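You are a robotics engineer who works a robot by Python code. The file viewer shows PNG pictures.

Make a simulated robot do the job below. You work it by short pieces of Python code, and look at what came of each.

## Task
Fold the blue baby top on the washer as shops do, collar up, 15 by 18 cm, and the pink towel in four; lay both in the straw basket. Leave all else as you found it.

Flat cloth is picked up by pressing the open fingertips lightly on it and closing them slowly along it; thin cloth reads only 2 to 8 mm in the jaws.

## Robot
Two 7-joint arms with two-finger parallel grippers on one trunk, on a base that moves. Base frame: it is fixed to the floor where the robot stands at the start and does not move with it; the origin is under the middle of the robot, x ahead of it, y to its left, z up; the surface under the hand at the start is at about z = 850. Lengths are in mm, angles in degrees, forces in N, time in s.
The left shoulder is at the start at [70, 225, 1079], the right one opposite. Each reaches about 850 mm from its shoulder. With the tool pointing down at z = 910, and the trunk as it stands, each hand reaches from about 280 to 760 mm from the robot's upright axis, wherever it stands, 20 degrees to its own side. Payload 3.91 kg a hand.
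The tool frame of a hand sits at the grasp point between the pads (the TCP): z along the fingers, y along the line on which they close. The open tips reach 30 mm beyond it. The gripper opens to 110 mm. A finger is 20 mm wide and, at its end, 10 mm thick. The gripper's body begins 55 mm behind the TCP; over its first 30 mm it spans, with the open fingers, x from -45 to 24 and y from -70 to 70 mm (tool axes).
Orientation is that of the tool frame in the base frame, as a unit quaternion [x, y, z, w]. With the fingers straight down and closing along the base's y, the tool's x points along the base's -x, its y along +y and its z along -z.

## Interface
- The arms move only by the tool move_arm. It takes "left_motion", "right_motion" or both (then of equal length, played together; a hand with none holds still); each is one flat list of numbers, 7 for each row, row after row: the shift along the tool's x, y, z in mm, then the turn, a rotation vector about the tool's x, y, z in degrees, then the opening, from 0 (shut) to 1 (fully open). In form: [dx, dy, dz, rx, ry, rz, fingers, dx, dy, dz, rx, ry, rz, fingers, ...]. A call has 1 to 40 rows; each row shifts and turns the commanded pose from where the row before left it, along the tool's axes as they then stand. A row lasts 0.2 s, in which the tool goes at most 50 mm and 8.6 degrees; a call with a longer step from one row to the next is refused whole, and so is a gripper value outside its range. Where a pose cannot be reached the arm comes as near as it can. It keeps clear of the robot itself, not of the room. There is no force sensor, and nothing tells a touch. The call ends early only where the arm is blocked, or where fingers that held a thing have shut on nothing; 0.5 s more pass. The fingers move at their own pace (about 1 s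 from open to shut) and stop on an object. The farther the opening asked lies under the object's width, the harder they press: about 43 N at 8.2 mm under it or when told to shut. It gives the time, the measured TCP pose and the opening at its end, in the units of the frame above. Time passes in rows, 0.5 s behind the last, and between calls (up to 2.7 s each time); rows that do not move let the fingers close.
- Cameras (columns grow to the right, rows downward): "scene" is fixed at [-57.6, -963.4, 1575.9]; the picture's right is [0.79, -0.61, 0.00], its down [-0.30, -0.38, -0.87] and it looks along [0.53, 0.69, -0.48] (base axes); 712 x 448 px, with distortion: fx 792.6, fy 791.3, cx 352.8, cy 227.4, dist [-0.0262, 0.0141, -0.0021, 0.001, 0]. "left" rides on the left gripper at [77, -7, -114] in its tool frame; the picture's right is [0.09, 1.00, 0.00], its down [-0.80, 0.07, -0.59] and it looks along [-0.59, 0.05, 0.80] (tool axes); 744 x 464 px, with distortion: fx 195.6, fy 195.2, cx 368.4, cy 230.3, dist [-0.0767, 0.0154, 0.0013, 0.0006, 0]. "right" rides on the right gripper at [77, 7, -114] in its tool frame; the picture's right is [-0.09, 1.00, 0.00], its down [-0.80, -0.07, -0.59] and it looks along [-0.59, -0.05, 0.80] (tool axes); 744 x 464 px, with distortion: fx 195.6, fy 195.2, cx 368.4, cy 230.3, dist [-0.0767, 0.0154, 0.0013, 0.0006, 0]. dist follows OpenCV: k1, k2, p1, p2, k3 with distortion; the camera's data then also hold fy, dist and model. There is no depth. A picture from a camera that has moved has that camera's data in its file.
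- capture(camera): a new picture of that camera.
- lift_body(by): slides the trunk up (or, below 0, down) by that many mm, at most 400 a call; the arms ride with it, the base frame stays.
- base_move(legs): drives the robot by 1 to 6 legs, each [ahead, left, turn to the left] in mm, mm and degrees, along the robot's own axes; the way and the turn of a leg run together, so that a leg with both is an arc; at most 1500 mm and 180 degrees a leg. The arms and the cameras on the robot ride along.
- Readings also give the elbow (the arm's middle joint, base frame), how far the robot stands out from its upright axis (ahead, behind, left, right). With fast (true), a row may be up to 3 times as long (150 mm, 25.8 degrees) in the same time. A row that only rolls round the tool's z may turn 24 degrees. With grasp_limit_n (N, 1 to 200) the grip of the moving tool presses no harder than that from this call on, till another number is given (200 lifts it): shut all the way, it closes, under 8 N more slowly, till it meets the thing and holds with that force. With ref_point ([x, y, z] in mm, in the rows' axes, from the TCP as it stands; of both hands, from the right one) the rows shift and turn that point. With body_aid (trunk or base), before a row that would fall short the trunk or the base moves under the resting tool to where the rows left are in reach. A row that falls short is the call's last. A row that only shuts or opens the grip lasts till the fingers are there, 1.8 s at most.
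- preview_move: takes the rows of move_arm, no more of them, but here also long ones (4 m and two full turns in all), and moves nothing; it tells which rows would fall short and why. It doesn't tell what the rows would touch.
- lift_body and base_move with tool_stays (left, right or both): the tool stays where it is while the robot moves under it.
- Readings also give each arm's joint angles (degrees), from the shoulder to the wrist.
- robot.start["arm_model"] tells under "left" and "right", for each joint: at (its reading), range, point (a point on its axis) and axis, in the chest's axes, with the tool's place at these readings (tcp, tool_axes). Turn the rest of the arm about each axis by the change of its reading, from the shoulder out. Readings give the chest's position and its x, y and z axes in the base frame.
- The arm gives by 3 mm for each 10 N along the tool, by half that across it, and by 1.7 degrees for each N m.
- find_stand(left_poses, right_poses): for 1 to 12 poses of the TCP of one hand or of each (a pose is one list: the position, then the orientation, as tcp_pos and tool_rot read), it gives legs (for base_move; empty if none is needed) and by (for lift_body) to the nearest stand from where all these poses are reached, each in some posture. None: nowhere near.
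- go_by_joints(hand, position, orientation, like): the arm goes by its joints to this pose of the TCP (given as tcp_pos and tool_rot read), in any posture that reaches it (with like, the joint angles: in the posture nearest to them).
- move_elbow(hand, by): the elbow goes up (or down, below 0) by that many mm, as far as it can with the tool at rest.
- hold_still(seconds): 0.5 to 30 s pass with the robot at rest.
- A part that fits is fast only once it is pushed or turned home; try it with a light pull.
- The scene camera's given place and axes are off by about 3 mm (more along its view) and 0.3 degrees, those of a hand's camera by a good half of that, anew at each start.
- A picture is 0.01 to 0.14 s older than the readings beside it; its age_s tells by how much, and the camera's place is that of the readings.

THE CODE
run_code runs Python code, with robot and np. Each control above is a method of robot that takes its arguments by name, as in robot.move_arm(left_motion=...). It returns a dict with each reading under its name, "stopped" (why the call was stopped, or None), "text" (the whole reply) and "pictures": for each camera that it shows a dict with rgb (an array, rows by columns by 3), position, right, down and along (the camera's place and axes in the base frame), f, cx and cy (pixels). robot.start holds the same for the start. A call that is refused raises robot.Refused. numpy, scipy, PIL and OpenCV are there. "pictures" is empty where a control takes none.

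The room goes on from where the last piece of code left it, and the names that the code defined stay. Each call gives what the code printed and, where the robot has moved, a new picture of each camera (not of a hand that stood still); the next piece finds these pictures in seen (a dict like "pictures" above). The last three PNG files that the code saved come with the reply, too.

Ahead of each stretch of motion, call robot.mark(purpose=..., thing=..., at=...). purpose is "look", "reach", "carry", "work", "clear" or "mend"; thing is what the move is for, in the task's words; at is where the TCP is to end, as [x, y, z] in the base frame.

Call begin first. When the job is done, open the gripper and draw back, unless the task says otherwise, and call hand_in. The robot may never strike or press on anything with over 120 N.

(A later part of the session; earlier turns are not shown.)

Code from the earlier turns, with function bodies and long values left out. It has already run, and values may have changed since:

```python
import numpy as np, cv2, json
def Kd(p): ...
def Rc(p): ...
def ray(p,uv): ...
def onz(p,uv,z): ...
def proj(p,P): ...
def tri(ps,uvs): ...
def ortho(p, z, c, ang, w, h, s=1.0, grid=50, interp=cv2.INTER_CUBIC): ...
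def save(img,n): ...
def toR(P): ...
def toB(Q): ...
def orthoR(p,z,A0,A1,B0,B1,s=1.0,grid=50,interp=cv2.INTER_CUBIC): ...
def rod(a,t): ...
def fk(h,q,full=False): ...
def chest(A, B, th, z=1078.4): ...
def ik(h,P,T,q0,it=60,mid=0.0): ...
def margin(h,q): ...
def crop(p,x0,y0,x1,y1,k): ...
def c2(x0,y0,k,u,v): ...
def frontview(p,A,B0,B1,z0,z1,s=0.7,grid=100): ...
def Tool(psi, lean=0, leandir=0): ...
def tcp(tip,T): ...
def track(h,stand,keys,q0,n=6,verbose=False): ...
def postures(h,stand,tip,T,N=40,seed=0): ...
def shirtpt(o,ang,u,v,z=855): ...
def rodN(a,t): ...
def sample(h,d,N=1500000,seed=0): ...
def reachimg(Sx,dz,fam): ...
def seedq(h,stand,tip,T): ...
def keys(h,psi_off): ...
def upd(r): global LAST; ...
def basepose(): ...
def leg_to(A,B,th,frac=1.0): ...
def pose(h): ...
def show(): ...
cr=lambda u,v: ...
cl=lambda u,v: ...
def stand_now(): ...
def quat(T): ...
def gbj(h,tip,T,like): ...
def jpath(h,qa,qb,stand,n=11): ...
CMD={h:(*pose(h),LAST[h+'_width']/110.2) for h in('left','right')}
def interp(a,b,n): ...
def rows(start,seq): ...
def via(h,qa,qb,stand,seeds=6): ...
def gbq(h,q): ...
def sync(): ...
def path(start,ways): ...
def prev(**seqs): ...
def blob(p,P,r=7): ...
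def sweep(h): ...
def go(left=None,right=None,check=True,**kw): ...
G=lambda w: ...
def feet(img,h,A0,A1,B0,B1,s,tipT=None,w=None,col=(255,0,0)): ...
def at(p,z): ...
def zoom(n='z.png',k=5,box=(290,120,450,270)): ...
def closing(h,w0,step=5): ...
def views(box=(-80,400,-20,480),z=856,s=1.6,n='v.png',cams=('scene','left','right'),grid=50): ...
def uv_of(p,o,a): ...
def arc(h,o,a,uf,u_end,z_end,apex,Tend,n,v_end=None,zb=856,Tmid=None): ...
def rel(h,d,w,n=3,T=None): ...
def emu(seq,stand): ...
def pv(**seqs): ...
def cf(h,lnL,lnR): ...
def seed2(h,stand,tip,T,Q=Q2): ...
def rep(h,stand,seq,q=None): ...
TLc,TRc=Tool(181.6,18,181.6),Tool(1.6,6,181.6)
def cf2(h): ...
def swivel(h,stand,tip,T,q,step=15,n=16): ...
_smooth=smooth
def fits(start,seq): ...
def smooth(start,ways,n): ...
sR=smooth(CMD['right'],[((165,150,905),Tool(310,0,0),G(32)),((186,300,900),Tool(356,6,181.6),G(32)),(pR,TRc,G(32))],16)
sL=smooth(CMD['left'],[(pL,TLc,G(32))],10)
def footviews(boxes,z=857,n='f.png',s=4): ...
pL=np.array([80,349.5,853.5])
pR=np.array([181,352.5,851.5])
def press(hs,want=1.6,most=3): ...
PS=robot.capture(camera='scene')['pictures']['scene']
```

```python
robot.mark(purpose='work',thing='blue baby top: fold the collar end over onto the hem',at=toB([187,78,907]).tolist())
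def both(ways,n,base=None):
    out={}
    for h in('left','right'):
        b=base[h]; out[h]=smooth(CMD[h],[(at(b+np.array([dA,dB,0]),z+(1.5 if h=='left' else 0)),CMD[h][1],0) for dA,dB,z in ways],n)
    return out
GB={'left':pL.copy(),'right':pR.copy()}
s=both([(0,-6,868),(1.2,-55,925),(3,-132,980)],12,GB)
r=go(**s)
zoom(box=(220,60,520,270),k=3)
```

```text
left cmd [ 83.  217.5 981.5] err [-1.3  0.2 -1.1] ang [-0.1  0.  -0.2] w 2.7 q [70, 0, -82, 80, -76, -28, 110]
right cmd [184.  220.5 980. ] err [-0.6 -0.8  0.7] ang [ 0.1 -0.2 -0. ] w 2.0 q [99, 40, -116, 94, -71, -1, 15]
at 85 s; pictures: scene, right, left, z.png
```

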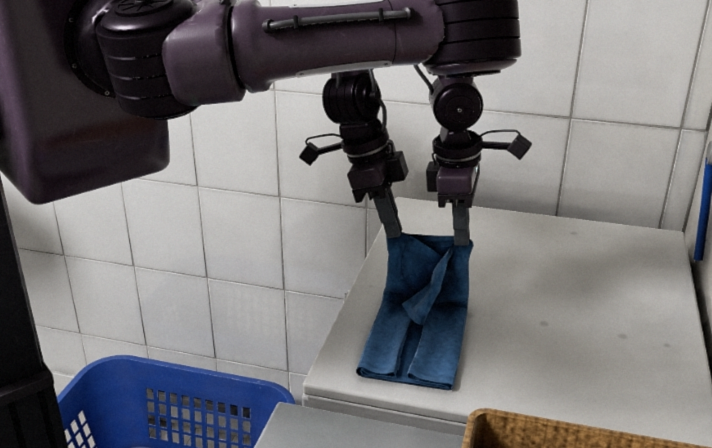

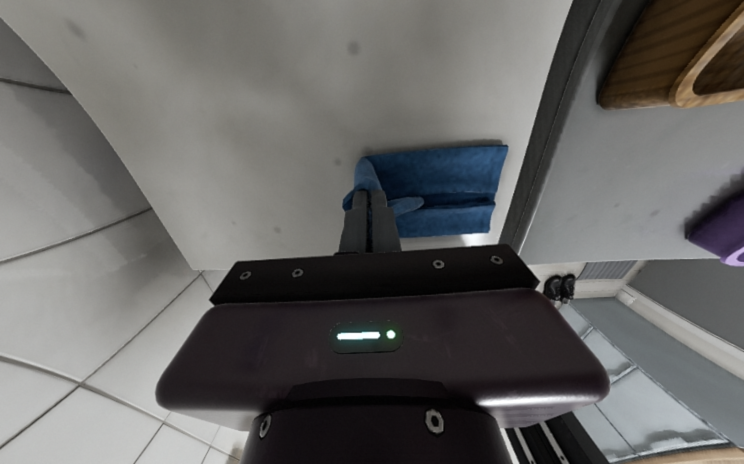

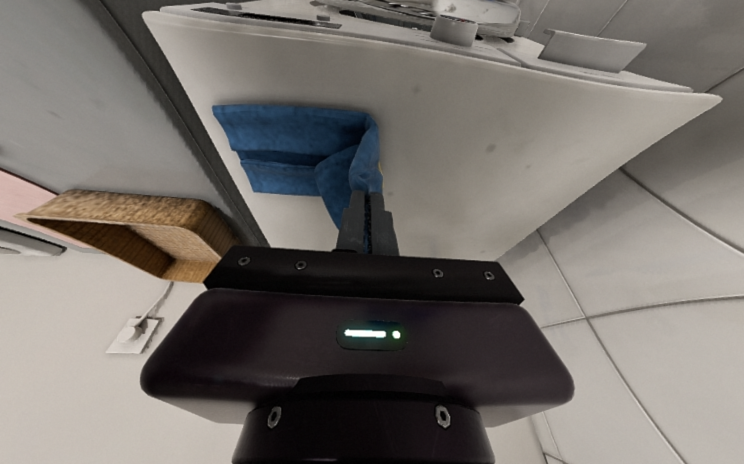

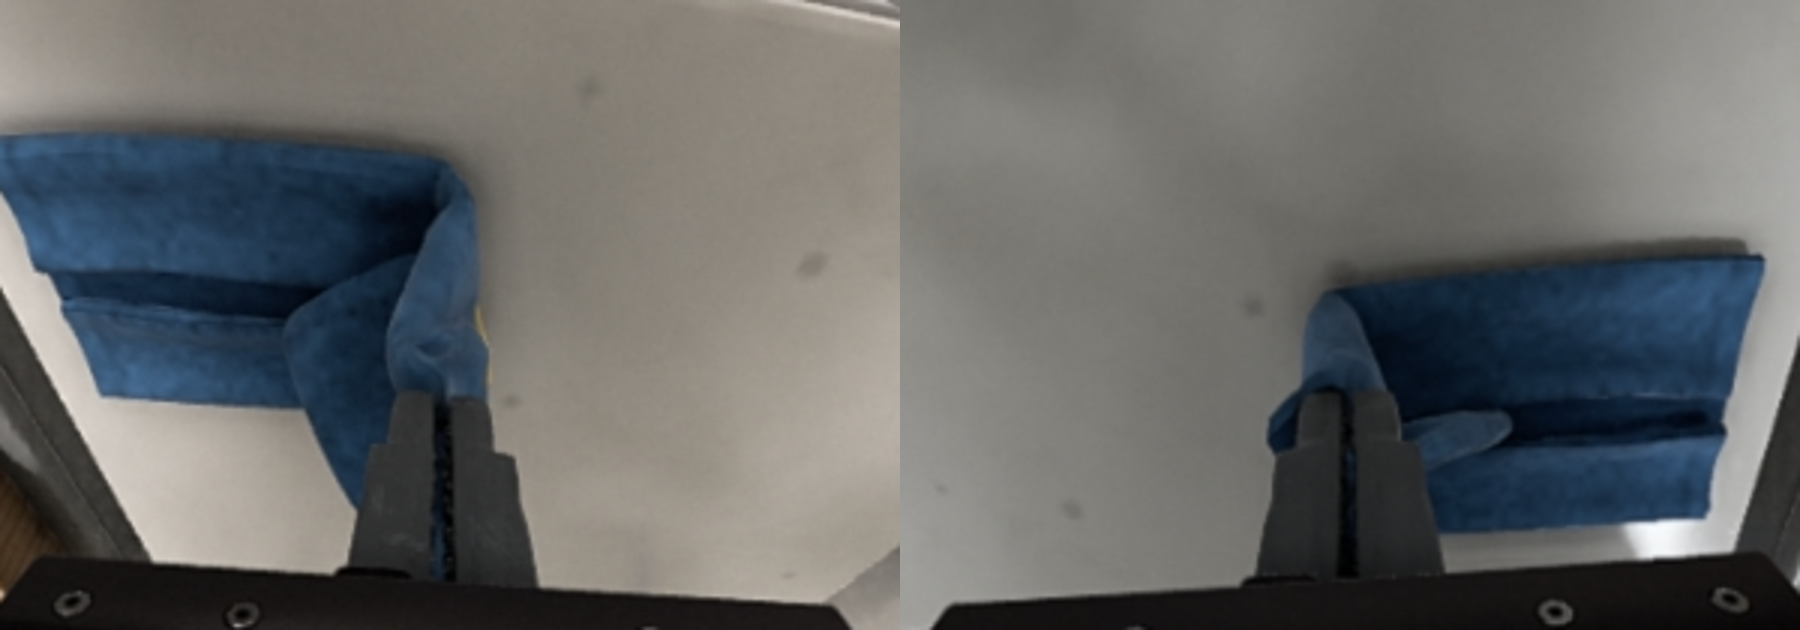

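```python
s2=(-316,-122,37)
def second(h):
    b=GB[h]; T=CMD[h][1]
    return [(at(b+[dA,dB,0],z),T,0) for dA,dB,z in((3,-132,980),(4.5,-200,930),(6,-272,877),(7,-330,873),(7,-340,900))]
print(pv(left=emu(second('left'),s2),right=emu(second('right'),s2)))
L=leg_to(*s2); print(L)
r=upd(robot.base_move(legs=[L],tool_stays='both')); show(); 
for h in('left','right'): print(h,pose(h)[0]-CMD[h][0])
```

```text
every row is in reach
[-51.80160751594214, -43.50634137299272, -16.4]
t 87.6 stopped None base [-318.1 -121.6   37. ] chest z 1343.6
  left tip [ 82.3 217.1 981.2] psi 181.4 z [ 0.31  0.01 -0.95] w 2.7 q [67.6, 27.3, -75.5, 93.2, -76.9, -27.4, 111.3] elbow [-265.  350. 1244.]
  right tip [183.3 219.8 980.9] psi 1.3 z [ 0.11  0.   -0.99] w 2.0 q [93.6, -1.8, -116.0, 51.6, -71.1, 12.4, 1.5] elbow [  96.  -58. 1354.]
left [-0.72930655 -0.37008565 -0.32254967]
right [-0.68271823 -0.69811049  0.87590026]
at 88 s; pictures: scene
```

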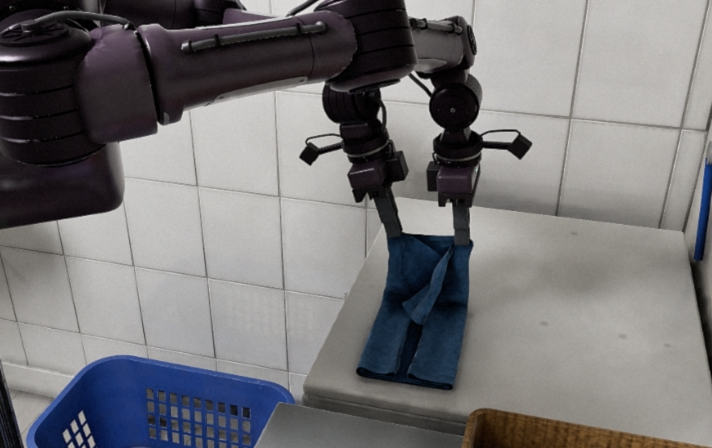

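```python
s=both([(4.5,-195,932),(6,-252,889),(6.3,-264,880)],12,GB)
r=go(**s)
PA=views(box=(20,250,-20,280),z=860,s=2.1,grid=20)
zoom(box=(220,60,520,270),k=3)
```

```text
left cmd [ 86.3  85.5 881.5] err [-0.3 -0.8 -0.2] ang [ 0.  -0.  -0.3] w 2.7 q [60, 12, -88, 86, -64, -39, 116]
right cmd [187.3  88.5 880. ] err [-1.3 -1.4  0.8] ang [ 0.2 -0.1 -0.4] w 2.0 q [87, 22, -119, 80, -60, -4, 5]
at 93 s; pictures: scene, right, left, v.png, z.png
```

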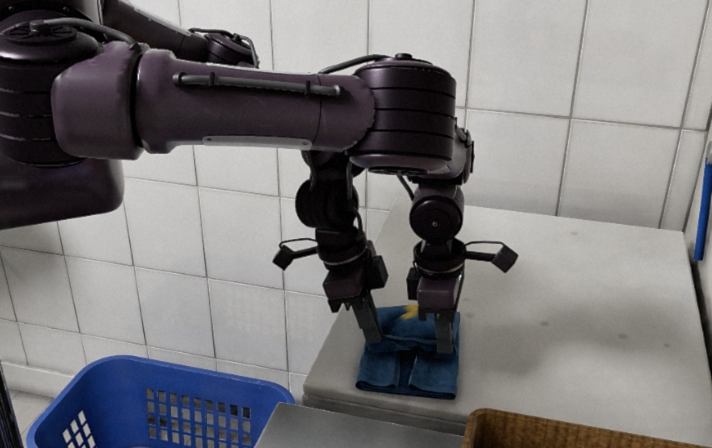

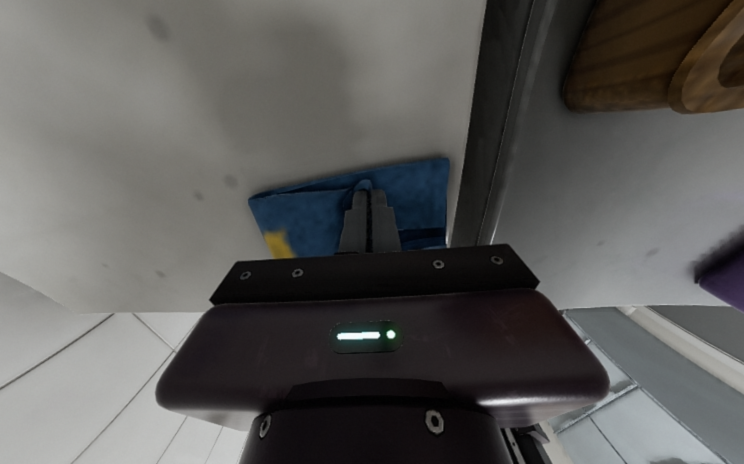

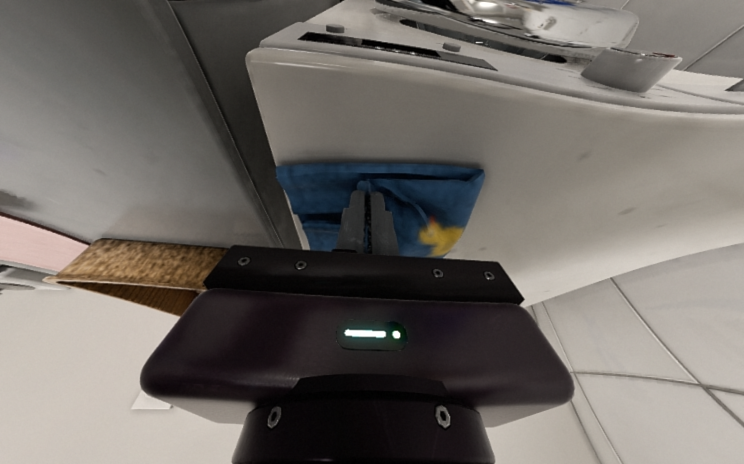

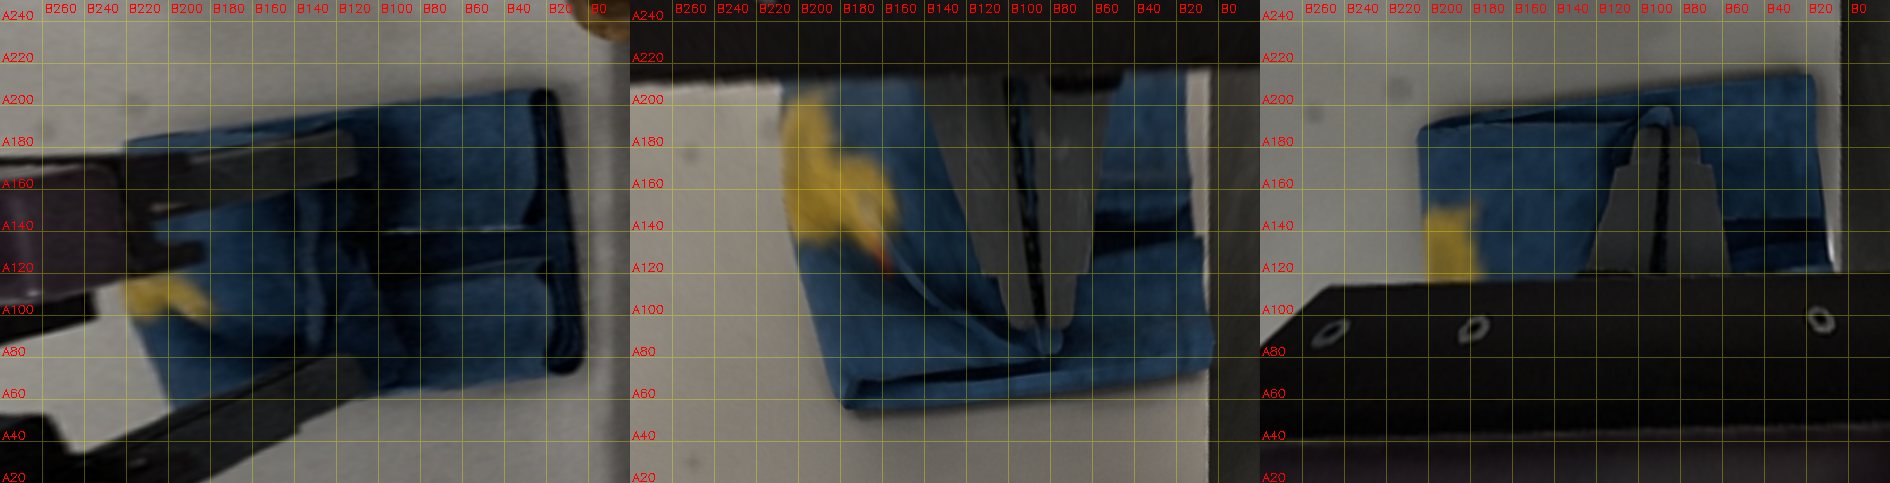

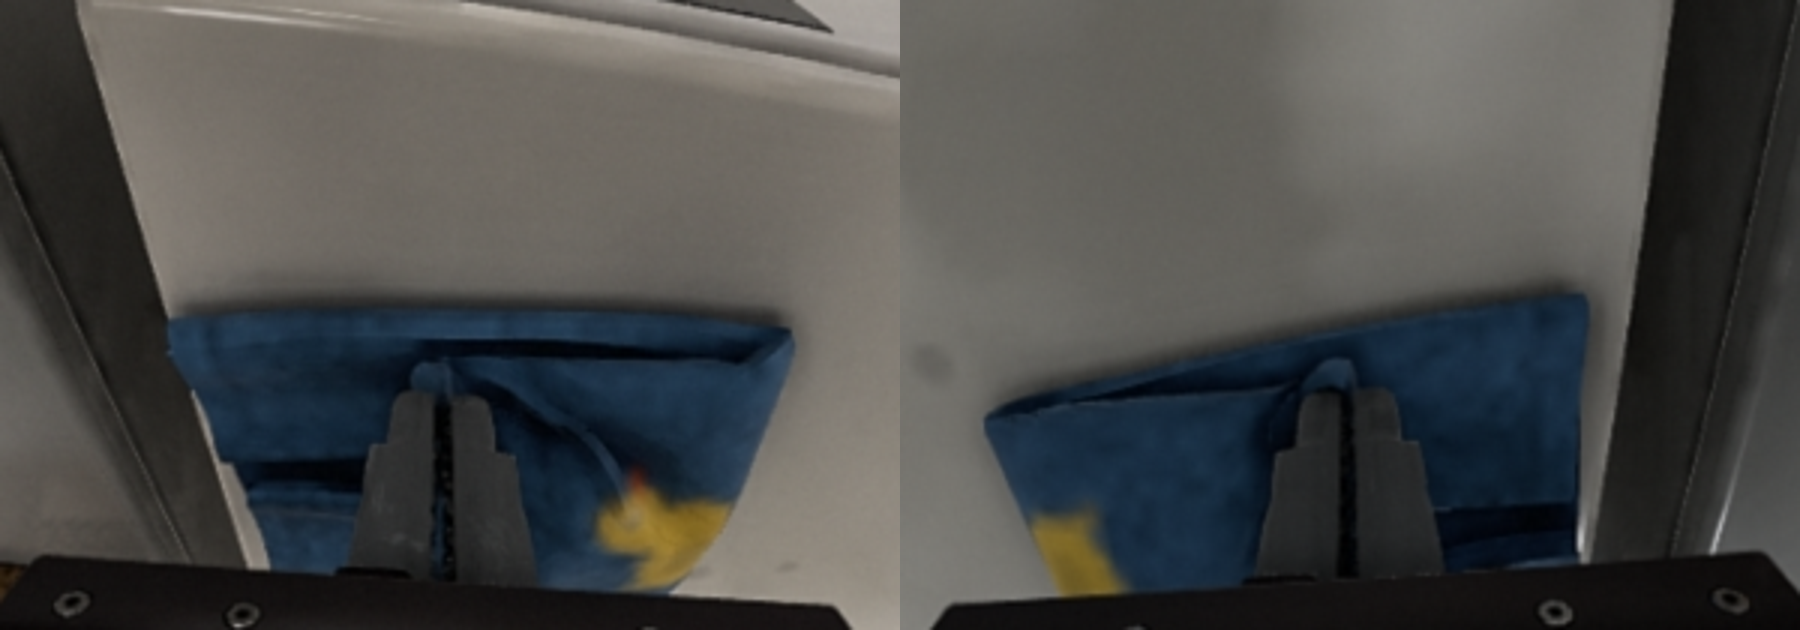

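```python
save(crop(PA['scene'],340,280,480,410,9),'a.png')
save(crop(PA['left'],265,150,505,270,6),'b.png')
save(crop(PA['right'],235,145,475,265,6),'c.png')
```

```text
at 93 s; pictures: a.png, b.png, c.png
```

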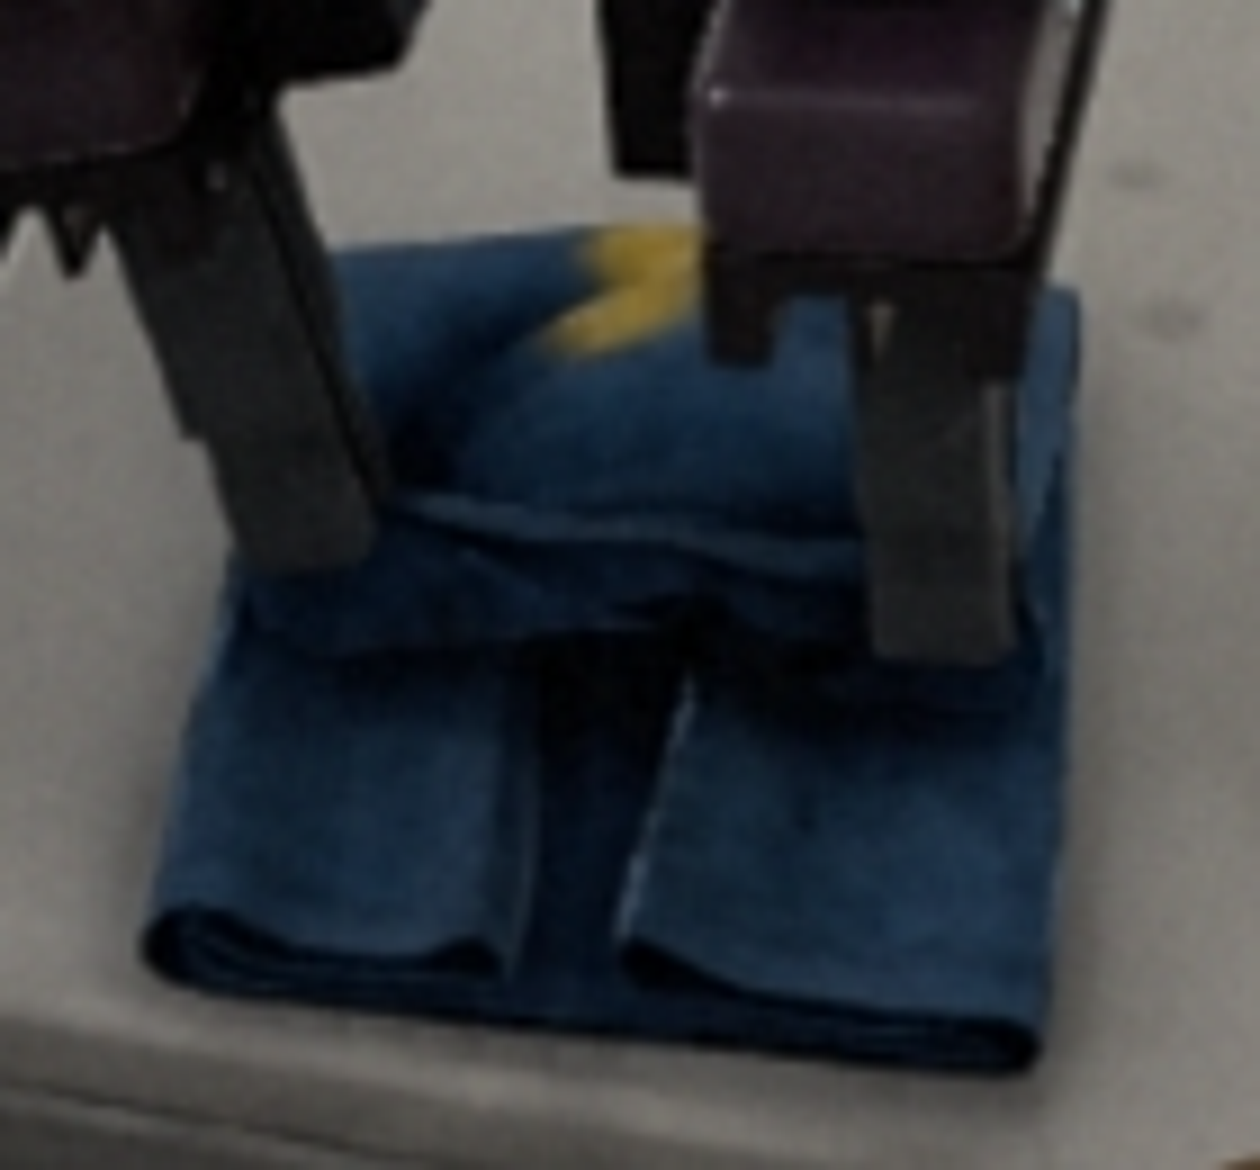

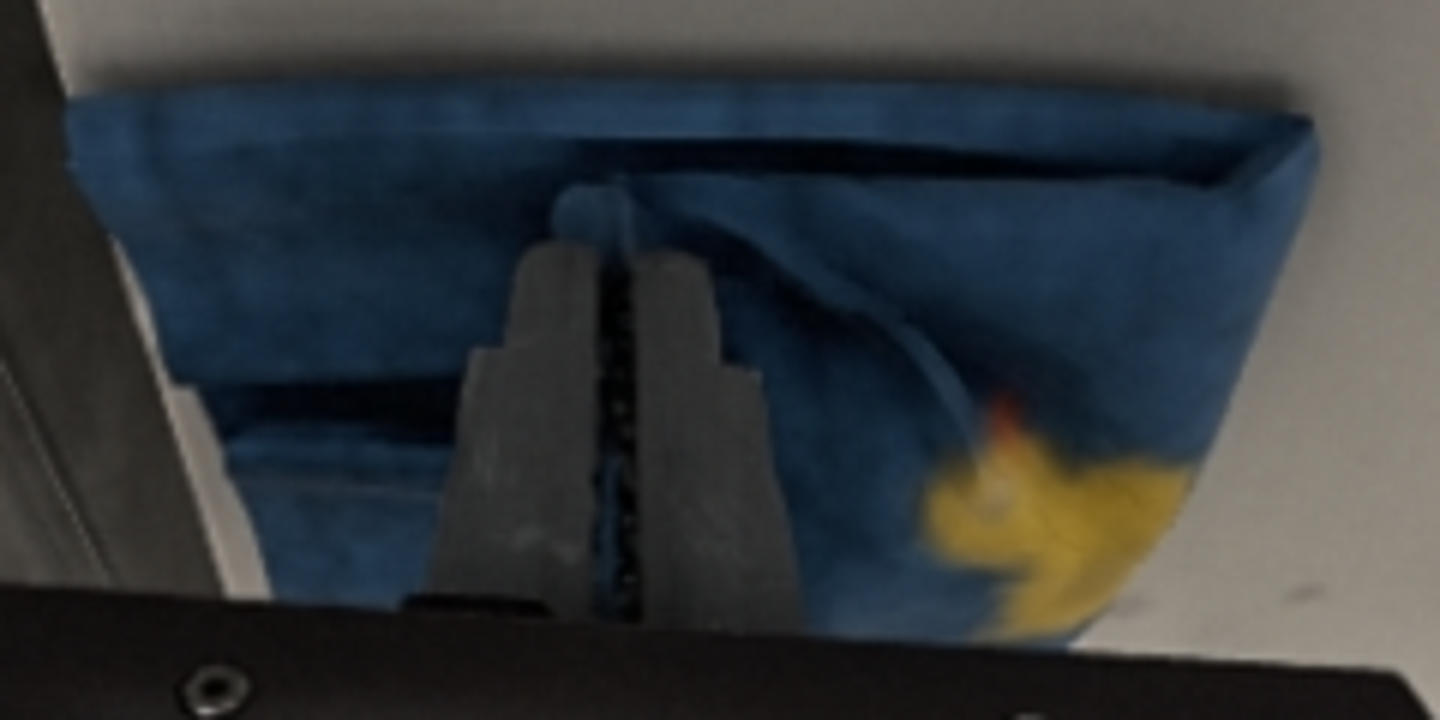

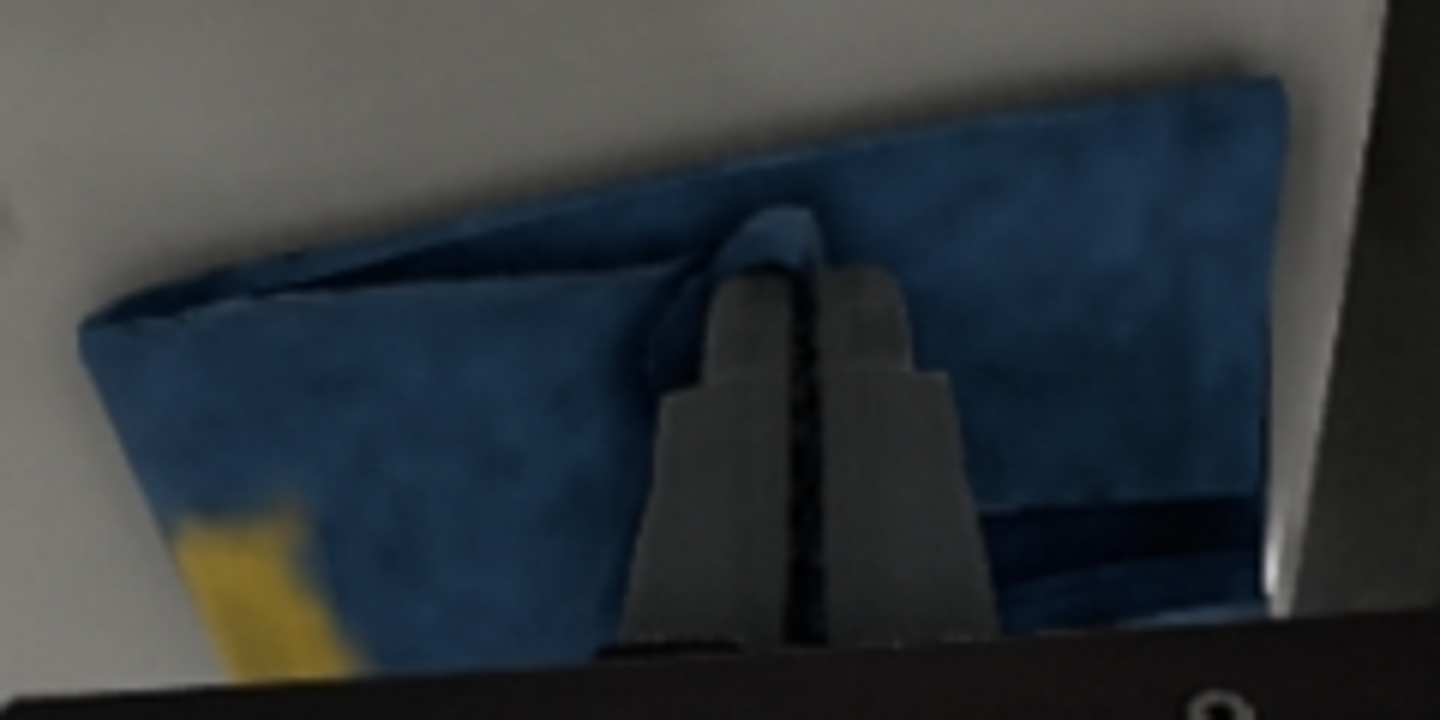

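```python
TLd,TRd=Tool(185.5,18,185.5),Tool(5.5,6,185.5)
r=go(smooth(CMD['left'],[((87.3,68,879),TLd,0),((87.8,60,874),TLd,0)],5),smooth(CMD['right'],[((188.6,74,877),TRd,0),((189.2,68,872),TRd,0)],5))
PB=views(box=(20,250,-20,280),z=860,s=2.1,grid=20)
save(crop(PB['scene'],340,280,480,410,9),'a.png')
```

```text
left cmd [ 87.8  60.  874. ] err [-0.6 -1.3 -0. ] ang [-0.  -0.  -0.4] w 2.7 q [58, 7, -88, 84, -65, -43, 122]
right cmd [189.2  68.  872. ] err [-1.  -1.4  0.8] ang [ 0.5 -0.  -0.4] w 2.0 q [87, 25, -120, 83, -58, -6, 1]
at 95 s; pictures: scene, right, left, v.png, a.png
```

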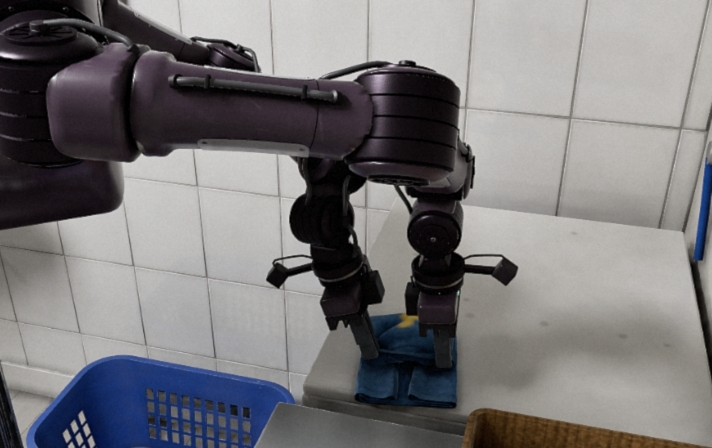

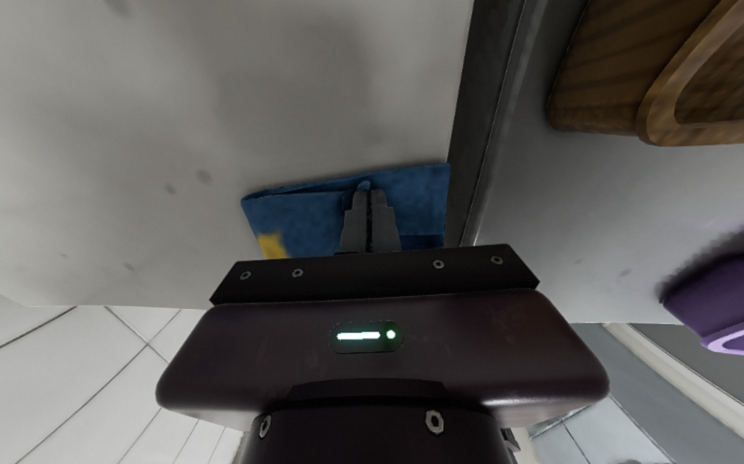

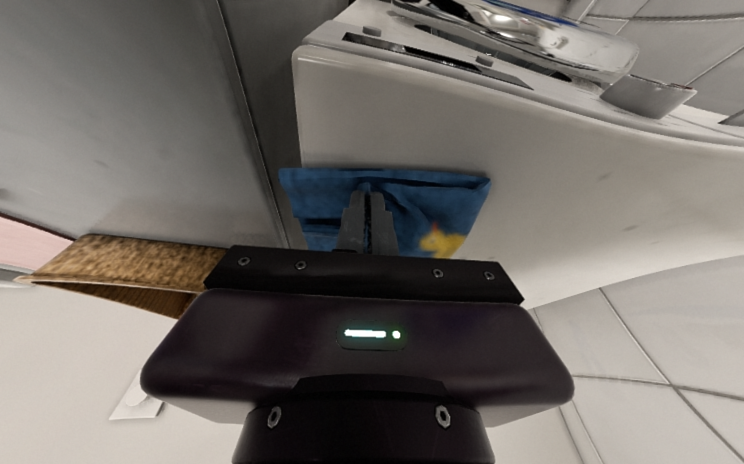

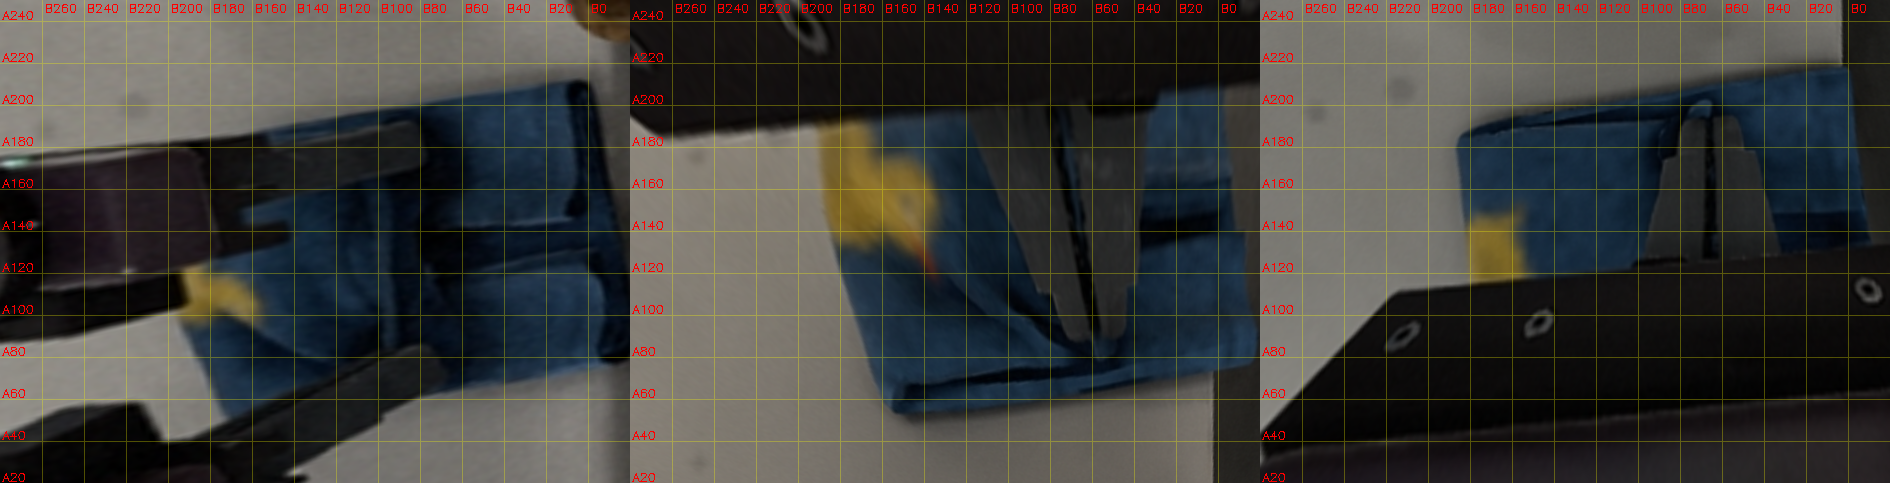

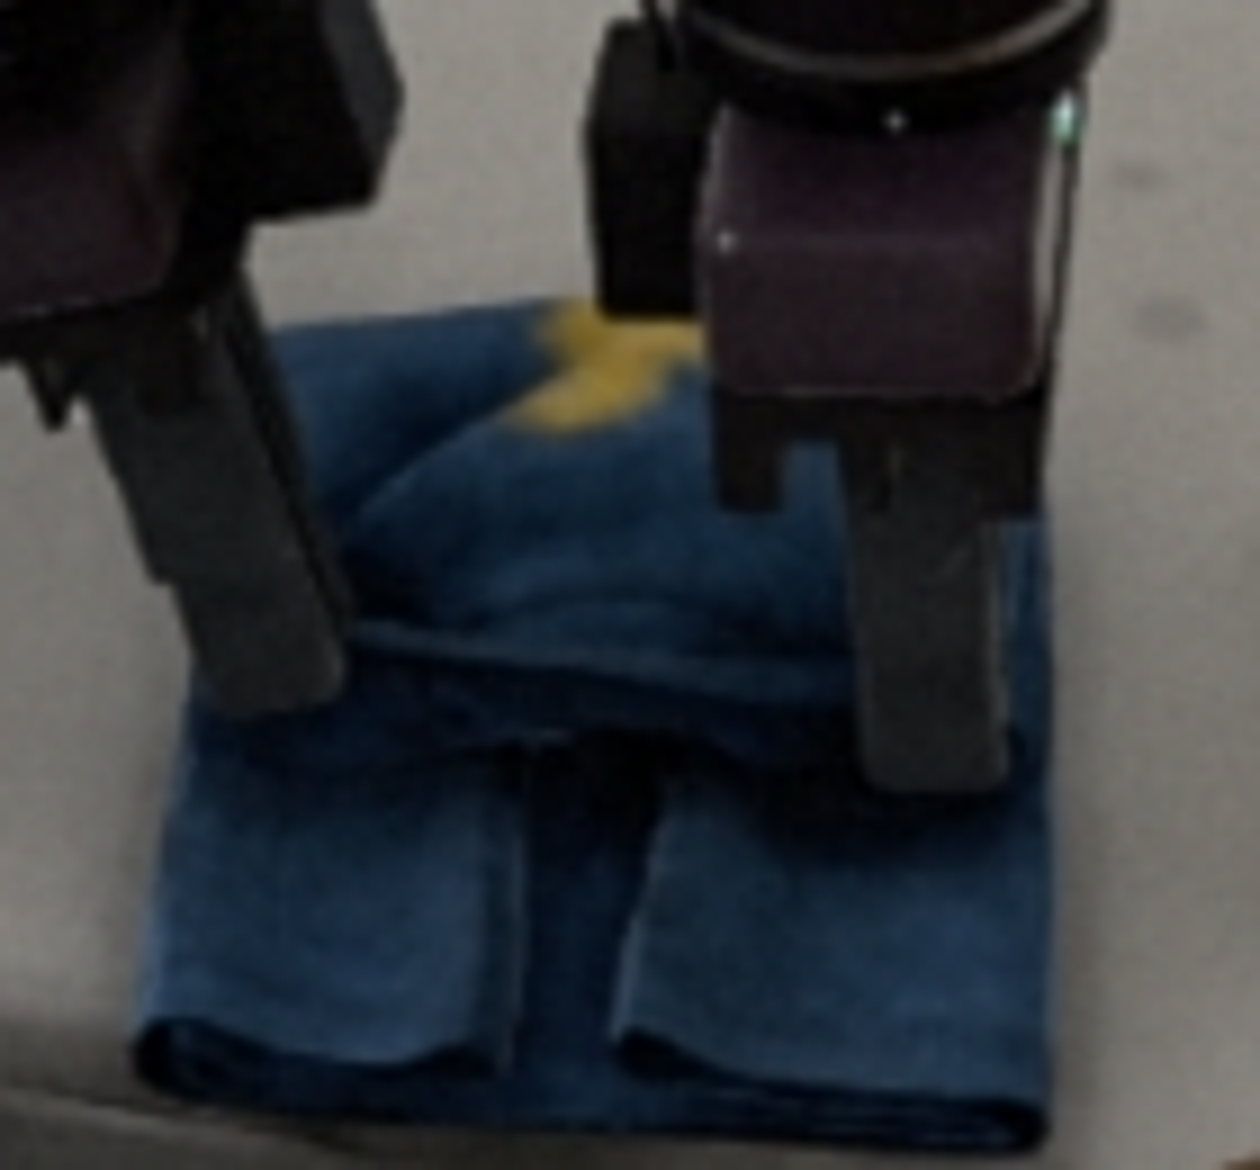

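```python
def bright(p,x0,y0,x1,y1,k,gain=2.2):
    c=crop(p,x0,y0,x1,y1,k).astype(float); return np.clip(255*(c/255*gain)**0.9,0,255).astype('u1')
save(bright(PB['scene'],340,290,480,420,9),'a.png'); save(bright(PB['left'],265,150,505,270,6),'b.png'); save(bright(PB['right'],235,145,475,265,6),'c.png')
def redspot(p,box):
    x0,y0,x1,y1=box; a=p['rgb'][y0:y1,x0:x1].astype(float); s=a[...,0]-a[...,1]; j,i=np.unravel_index(np.argmax(cv2.GaussianBlur(s,(0,0),0.8)),s.shape); return (x0+i,y0+j)
a=redspot(PB['left'],(410,200,470,255)); b=redspot(PB['scene'],(385,310,420,340)); print(a,b)
X,e=tri([PB['left'],PB['scene']],[a,b]); print('beak',toR(X).round(0),e)
```

```text
(np.int64(435), np.int64(229)) (np.int64(410), np.int64(319))
beak [117. 138. 879.] [10.0, 10.0]
at 95 s; pictures: a.png, b.png, c.png
```

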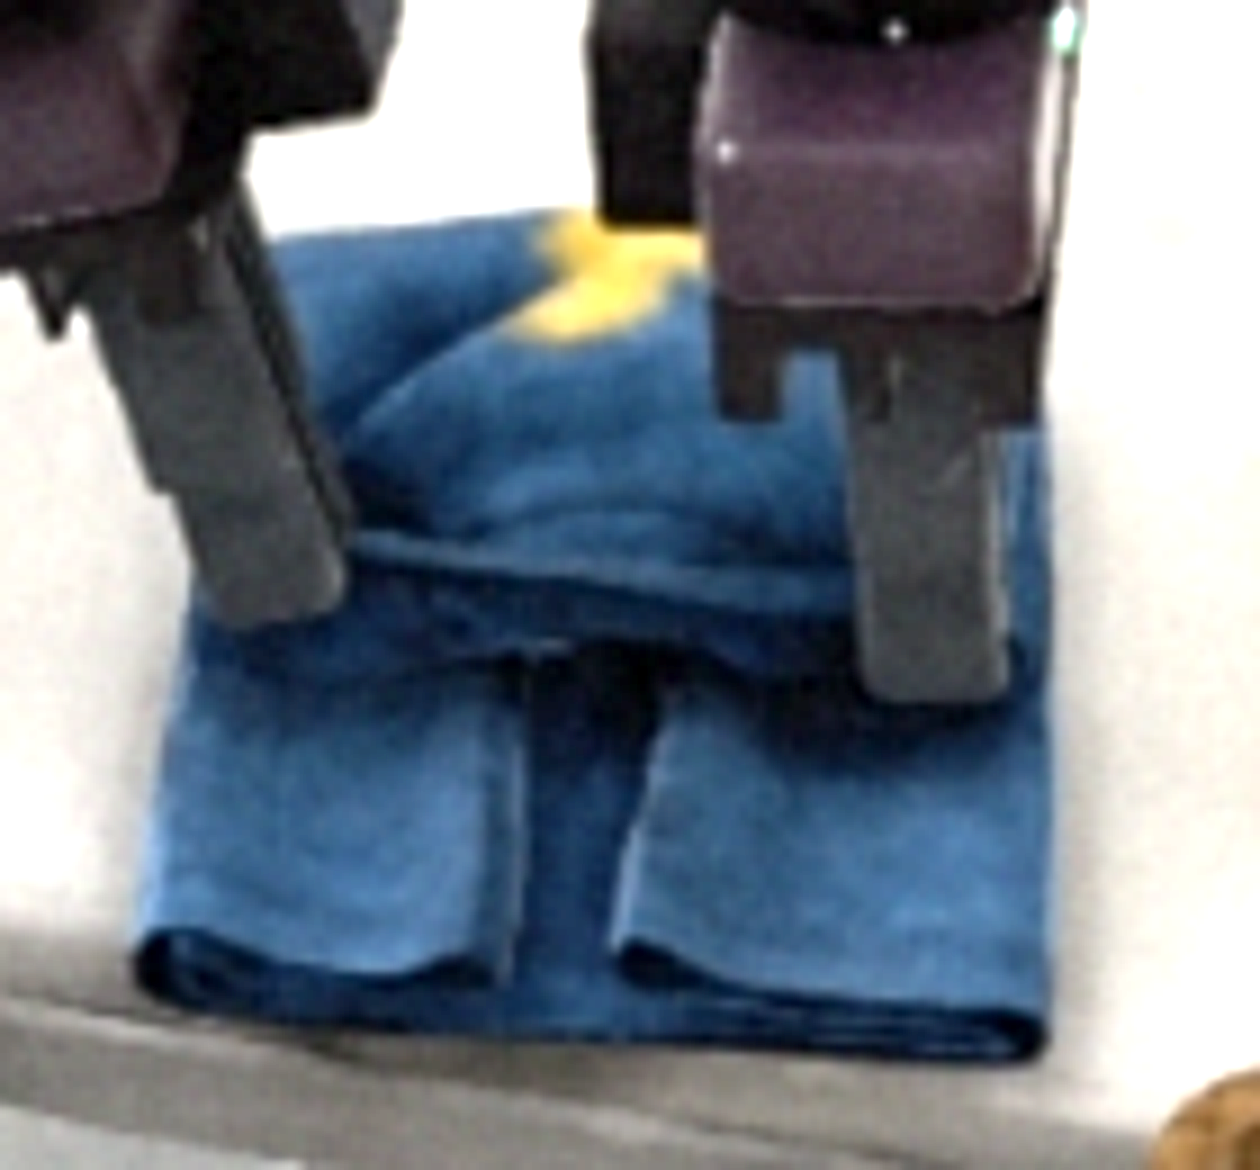

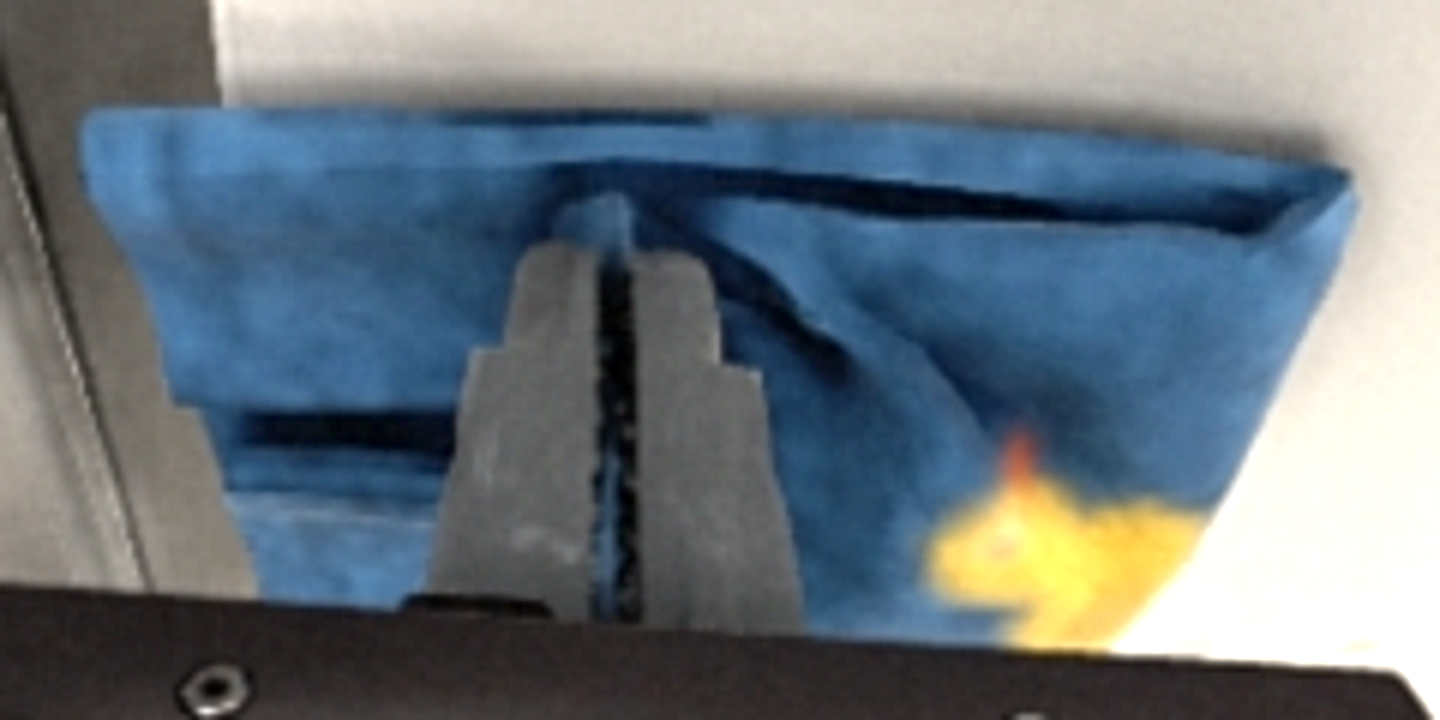

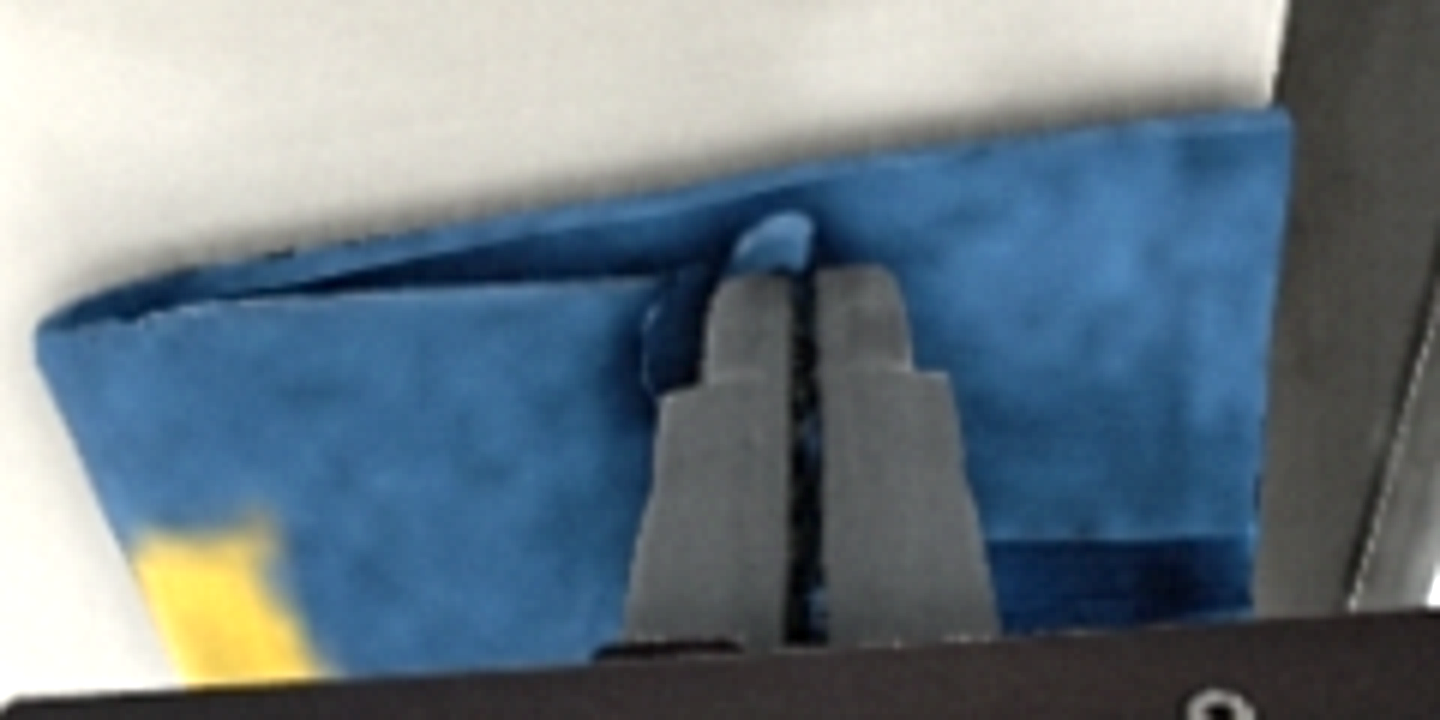

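```python
robot.mark(purpose='mend',thing='blue baby top: move the cross fold so that the collar meets the hem',at=toB([180,76,907]).tolist())
TLe,TRe=Tool(182,18,182),Tool(2,6,182)
sL=smooth(CMD['left'],[((85,72,900),TLd,0),((80,115,950),TLd,0),((74,165,983),TLe,0),((72,196,993.5),TLe,0)],12)
sR=smooth(CMD['right'],[((186.5,80,899),TRd,0),((181.5,122,949),TRd,0),((175.5,169,983),TRe,0),((173.5,199.5,994),TRe,0)],12)
r=go(sL,sR)
PC=views(box=(20,250,-20,280),z=856,s=2.1,grid=20)
save(bright(PC['scene'],330,220,490,410,6,1.8),'a.png')
```

```text
left cmd [ 72.  196.  993.5] err [ 0.3 -0.8 -0.1] ang [-0.2  0.  -0.1] w 2.7 q [80, 28, -90, 99, -72, -20, 122]
right cmd [173.5 199.5 994. ] err [ 0.4 -2.1  0.7] ang [ 0.1 -0.2 -0. ] w 2.0 q [96, 4, -113, 63, -72, 9, 5]
at 98 s; pictures: scene, right, left, v.png, a.png
```

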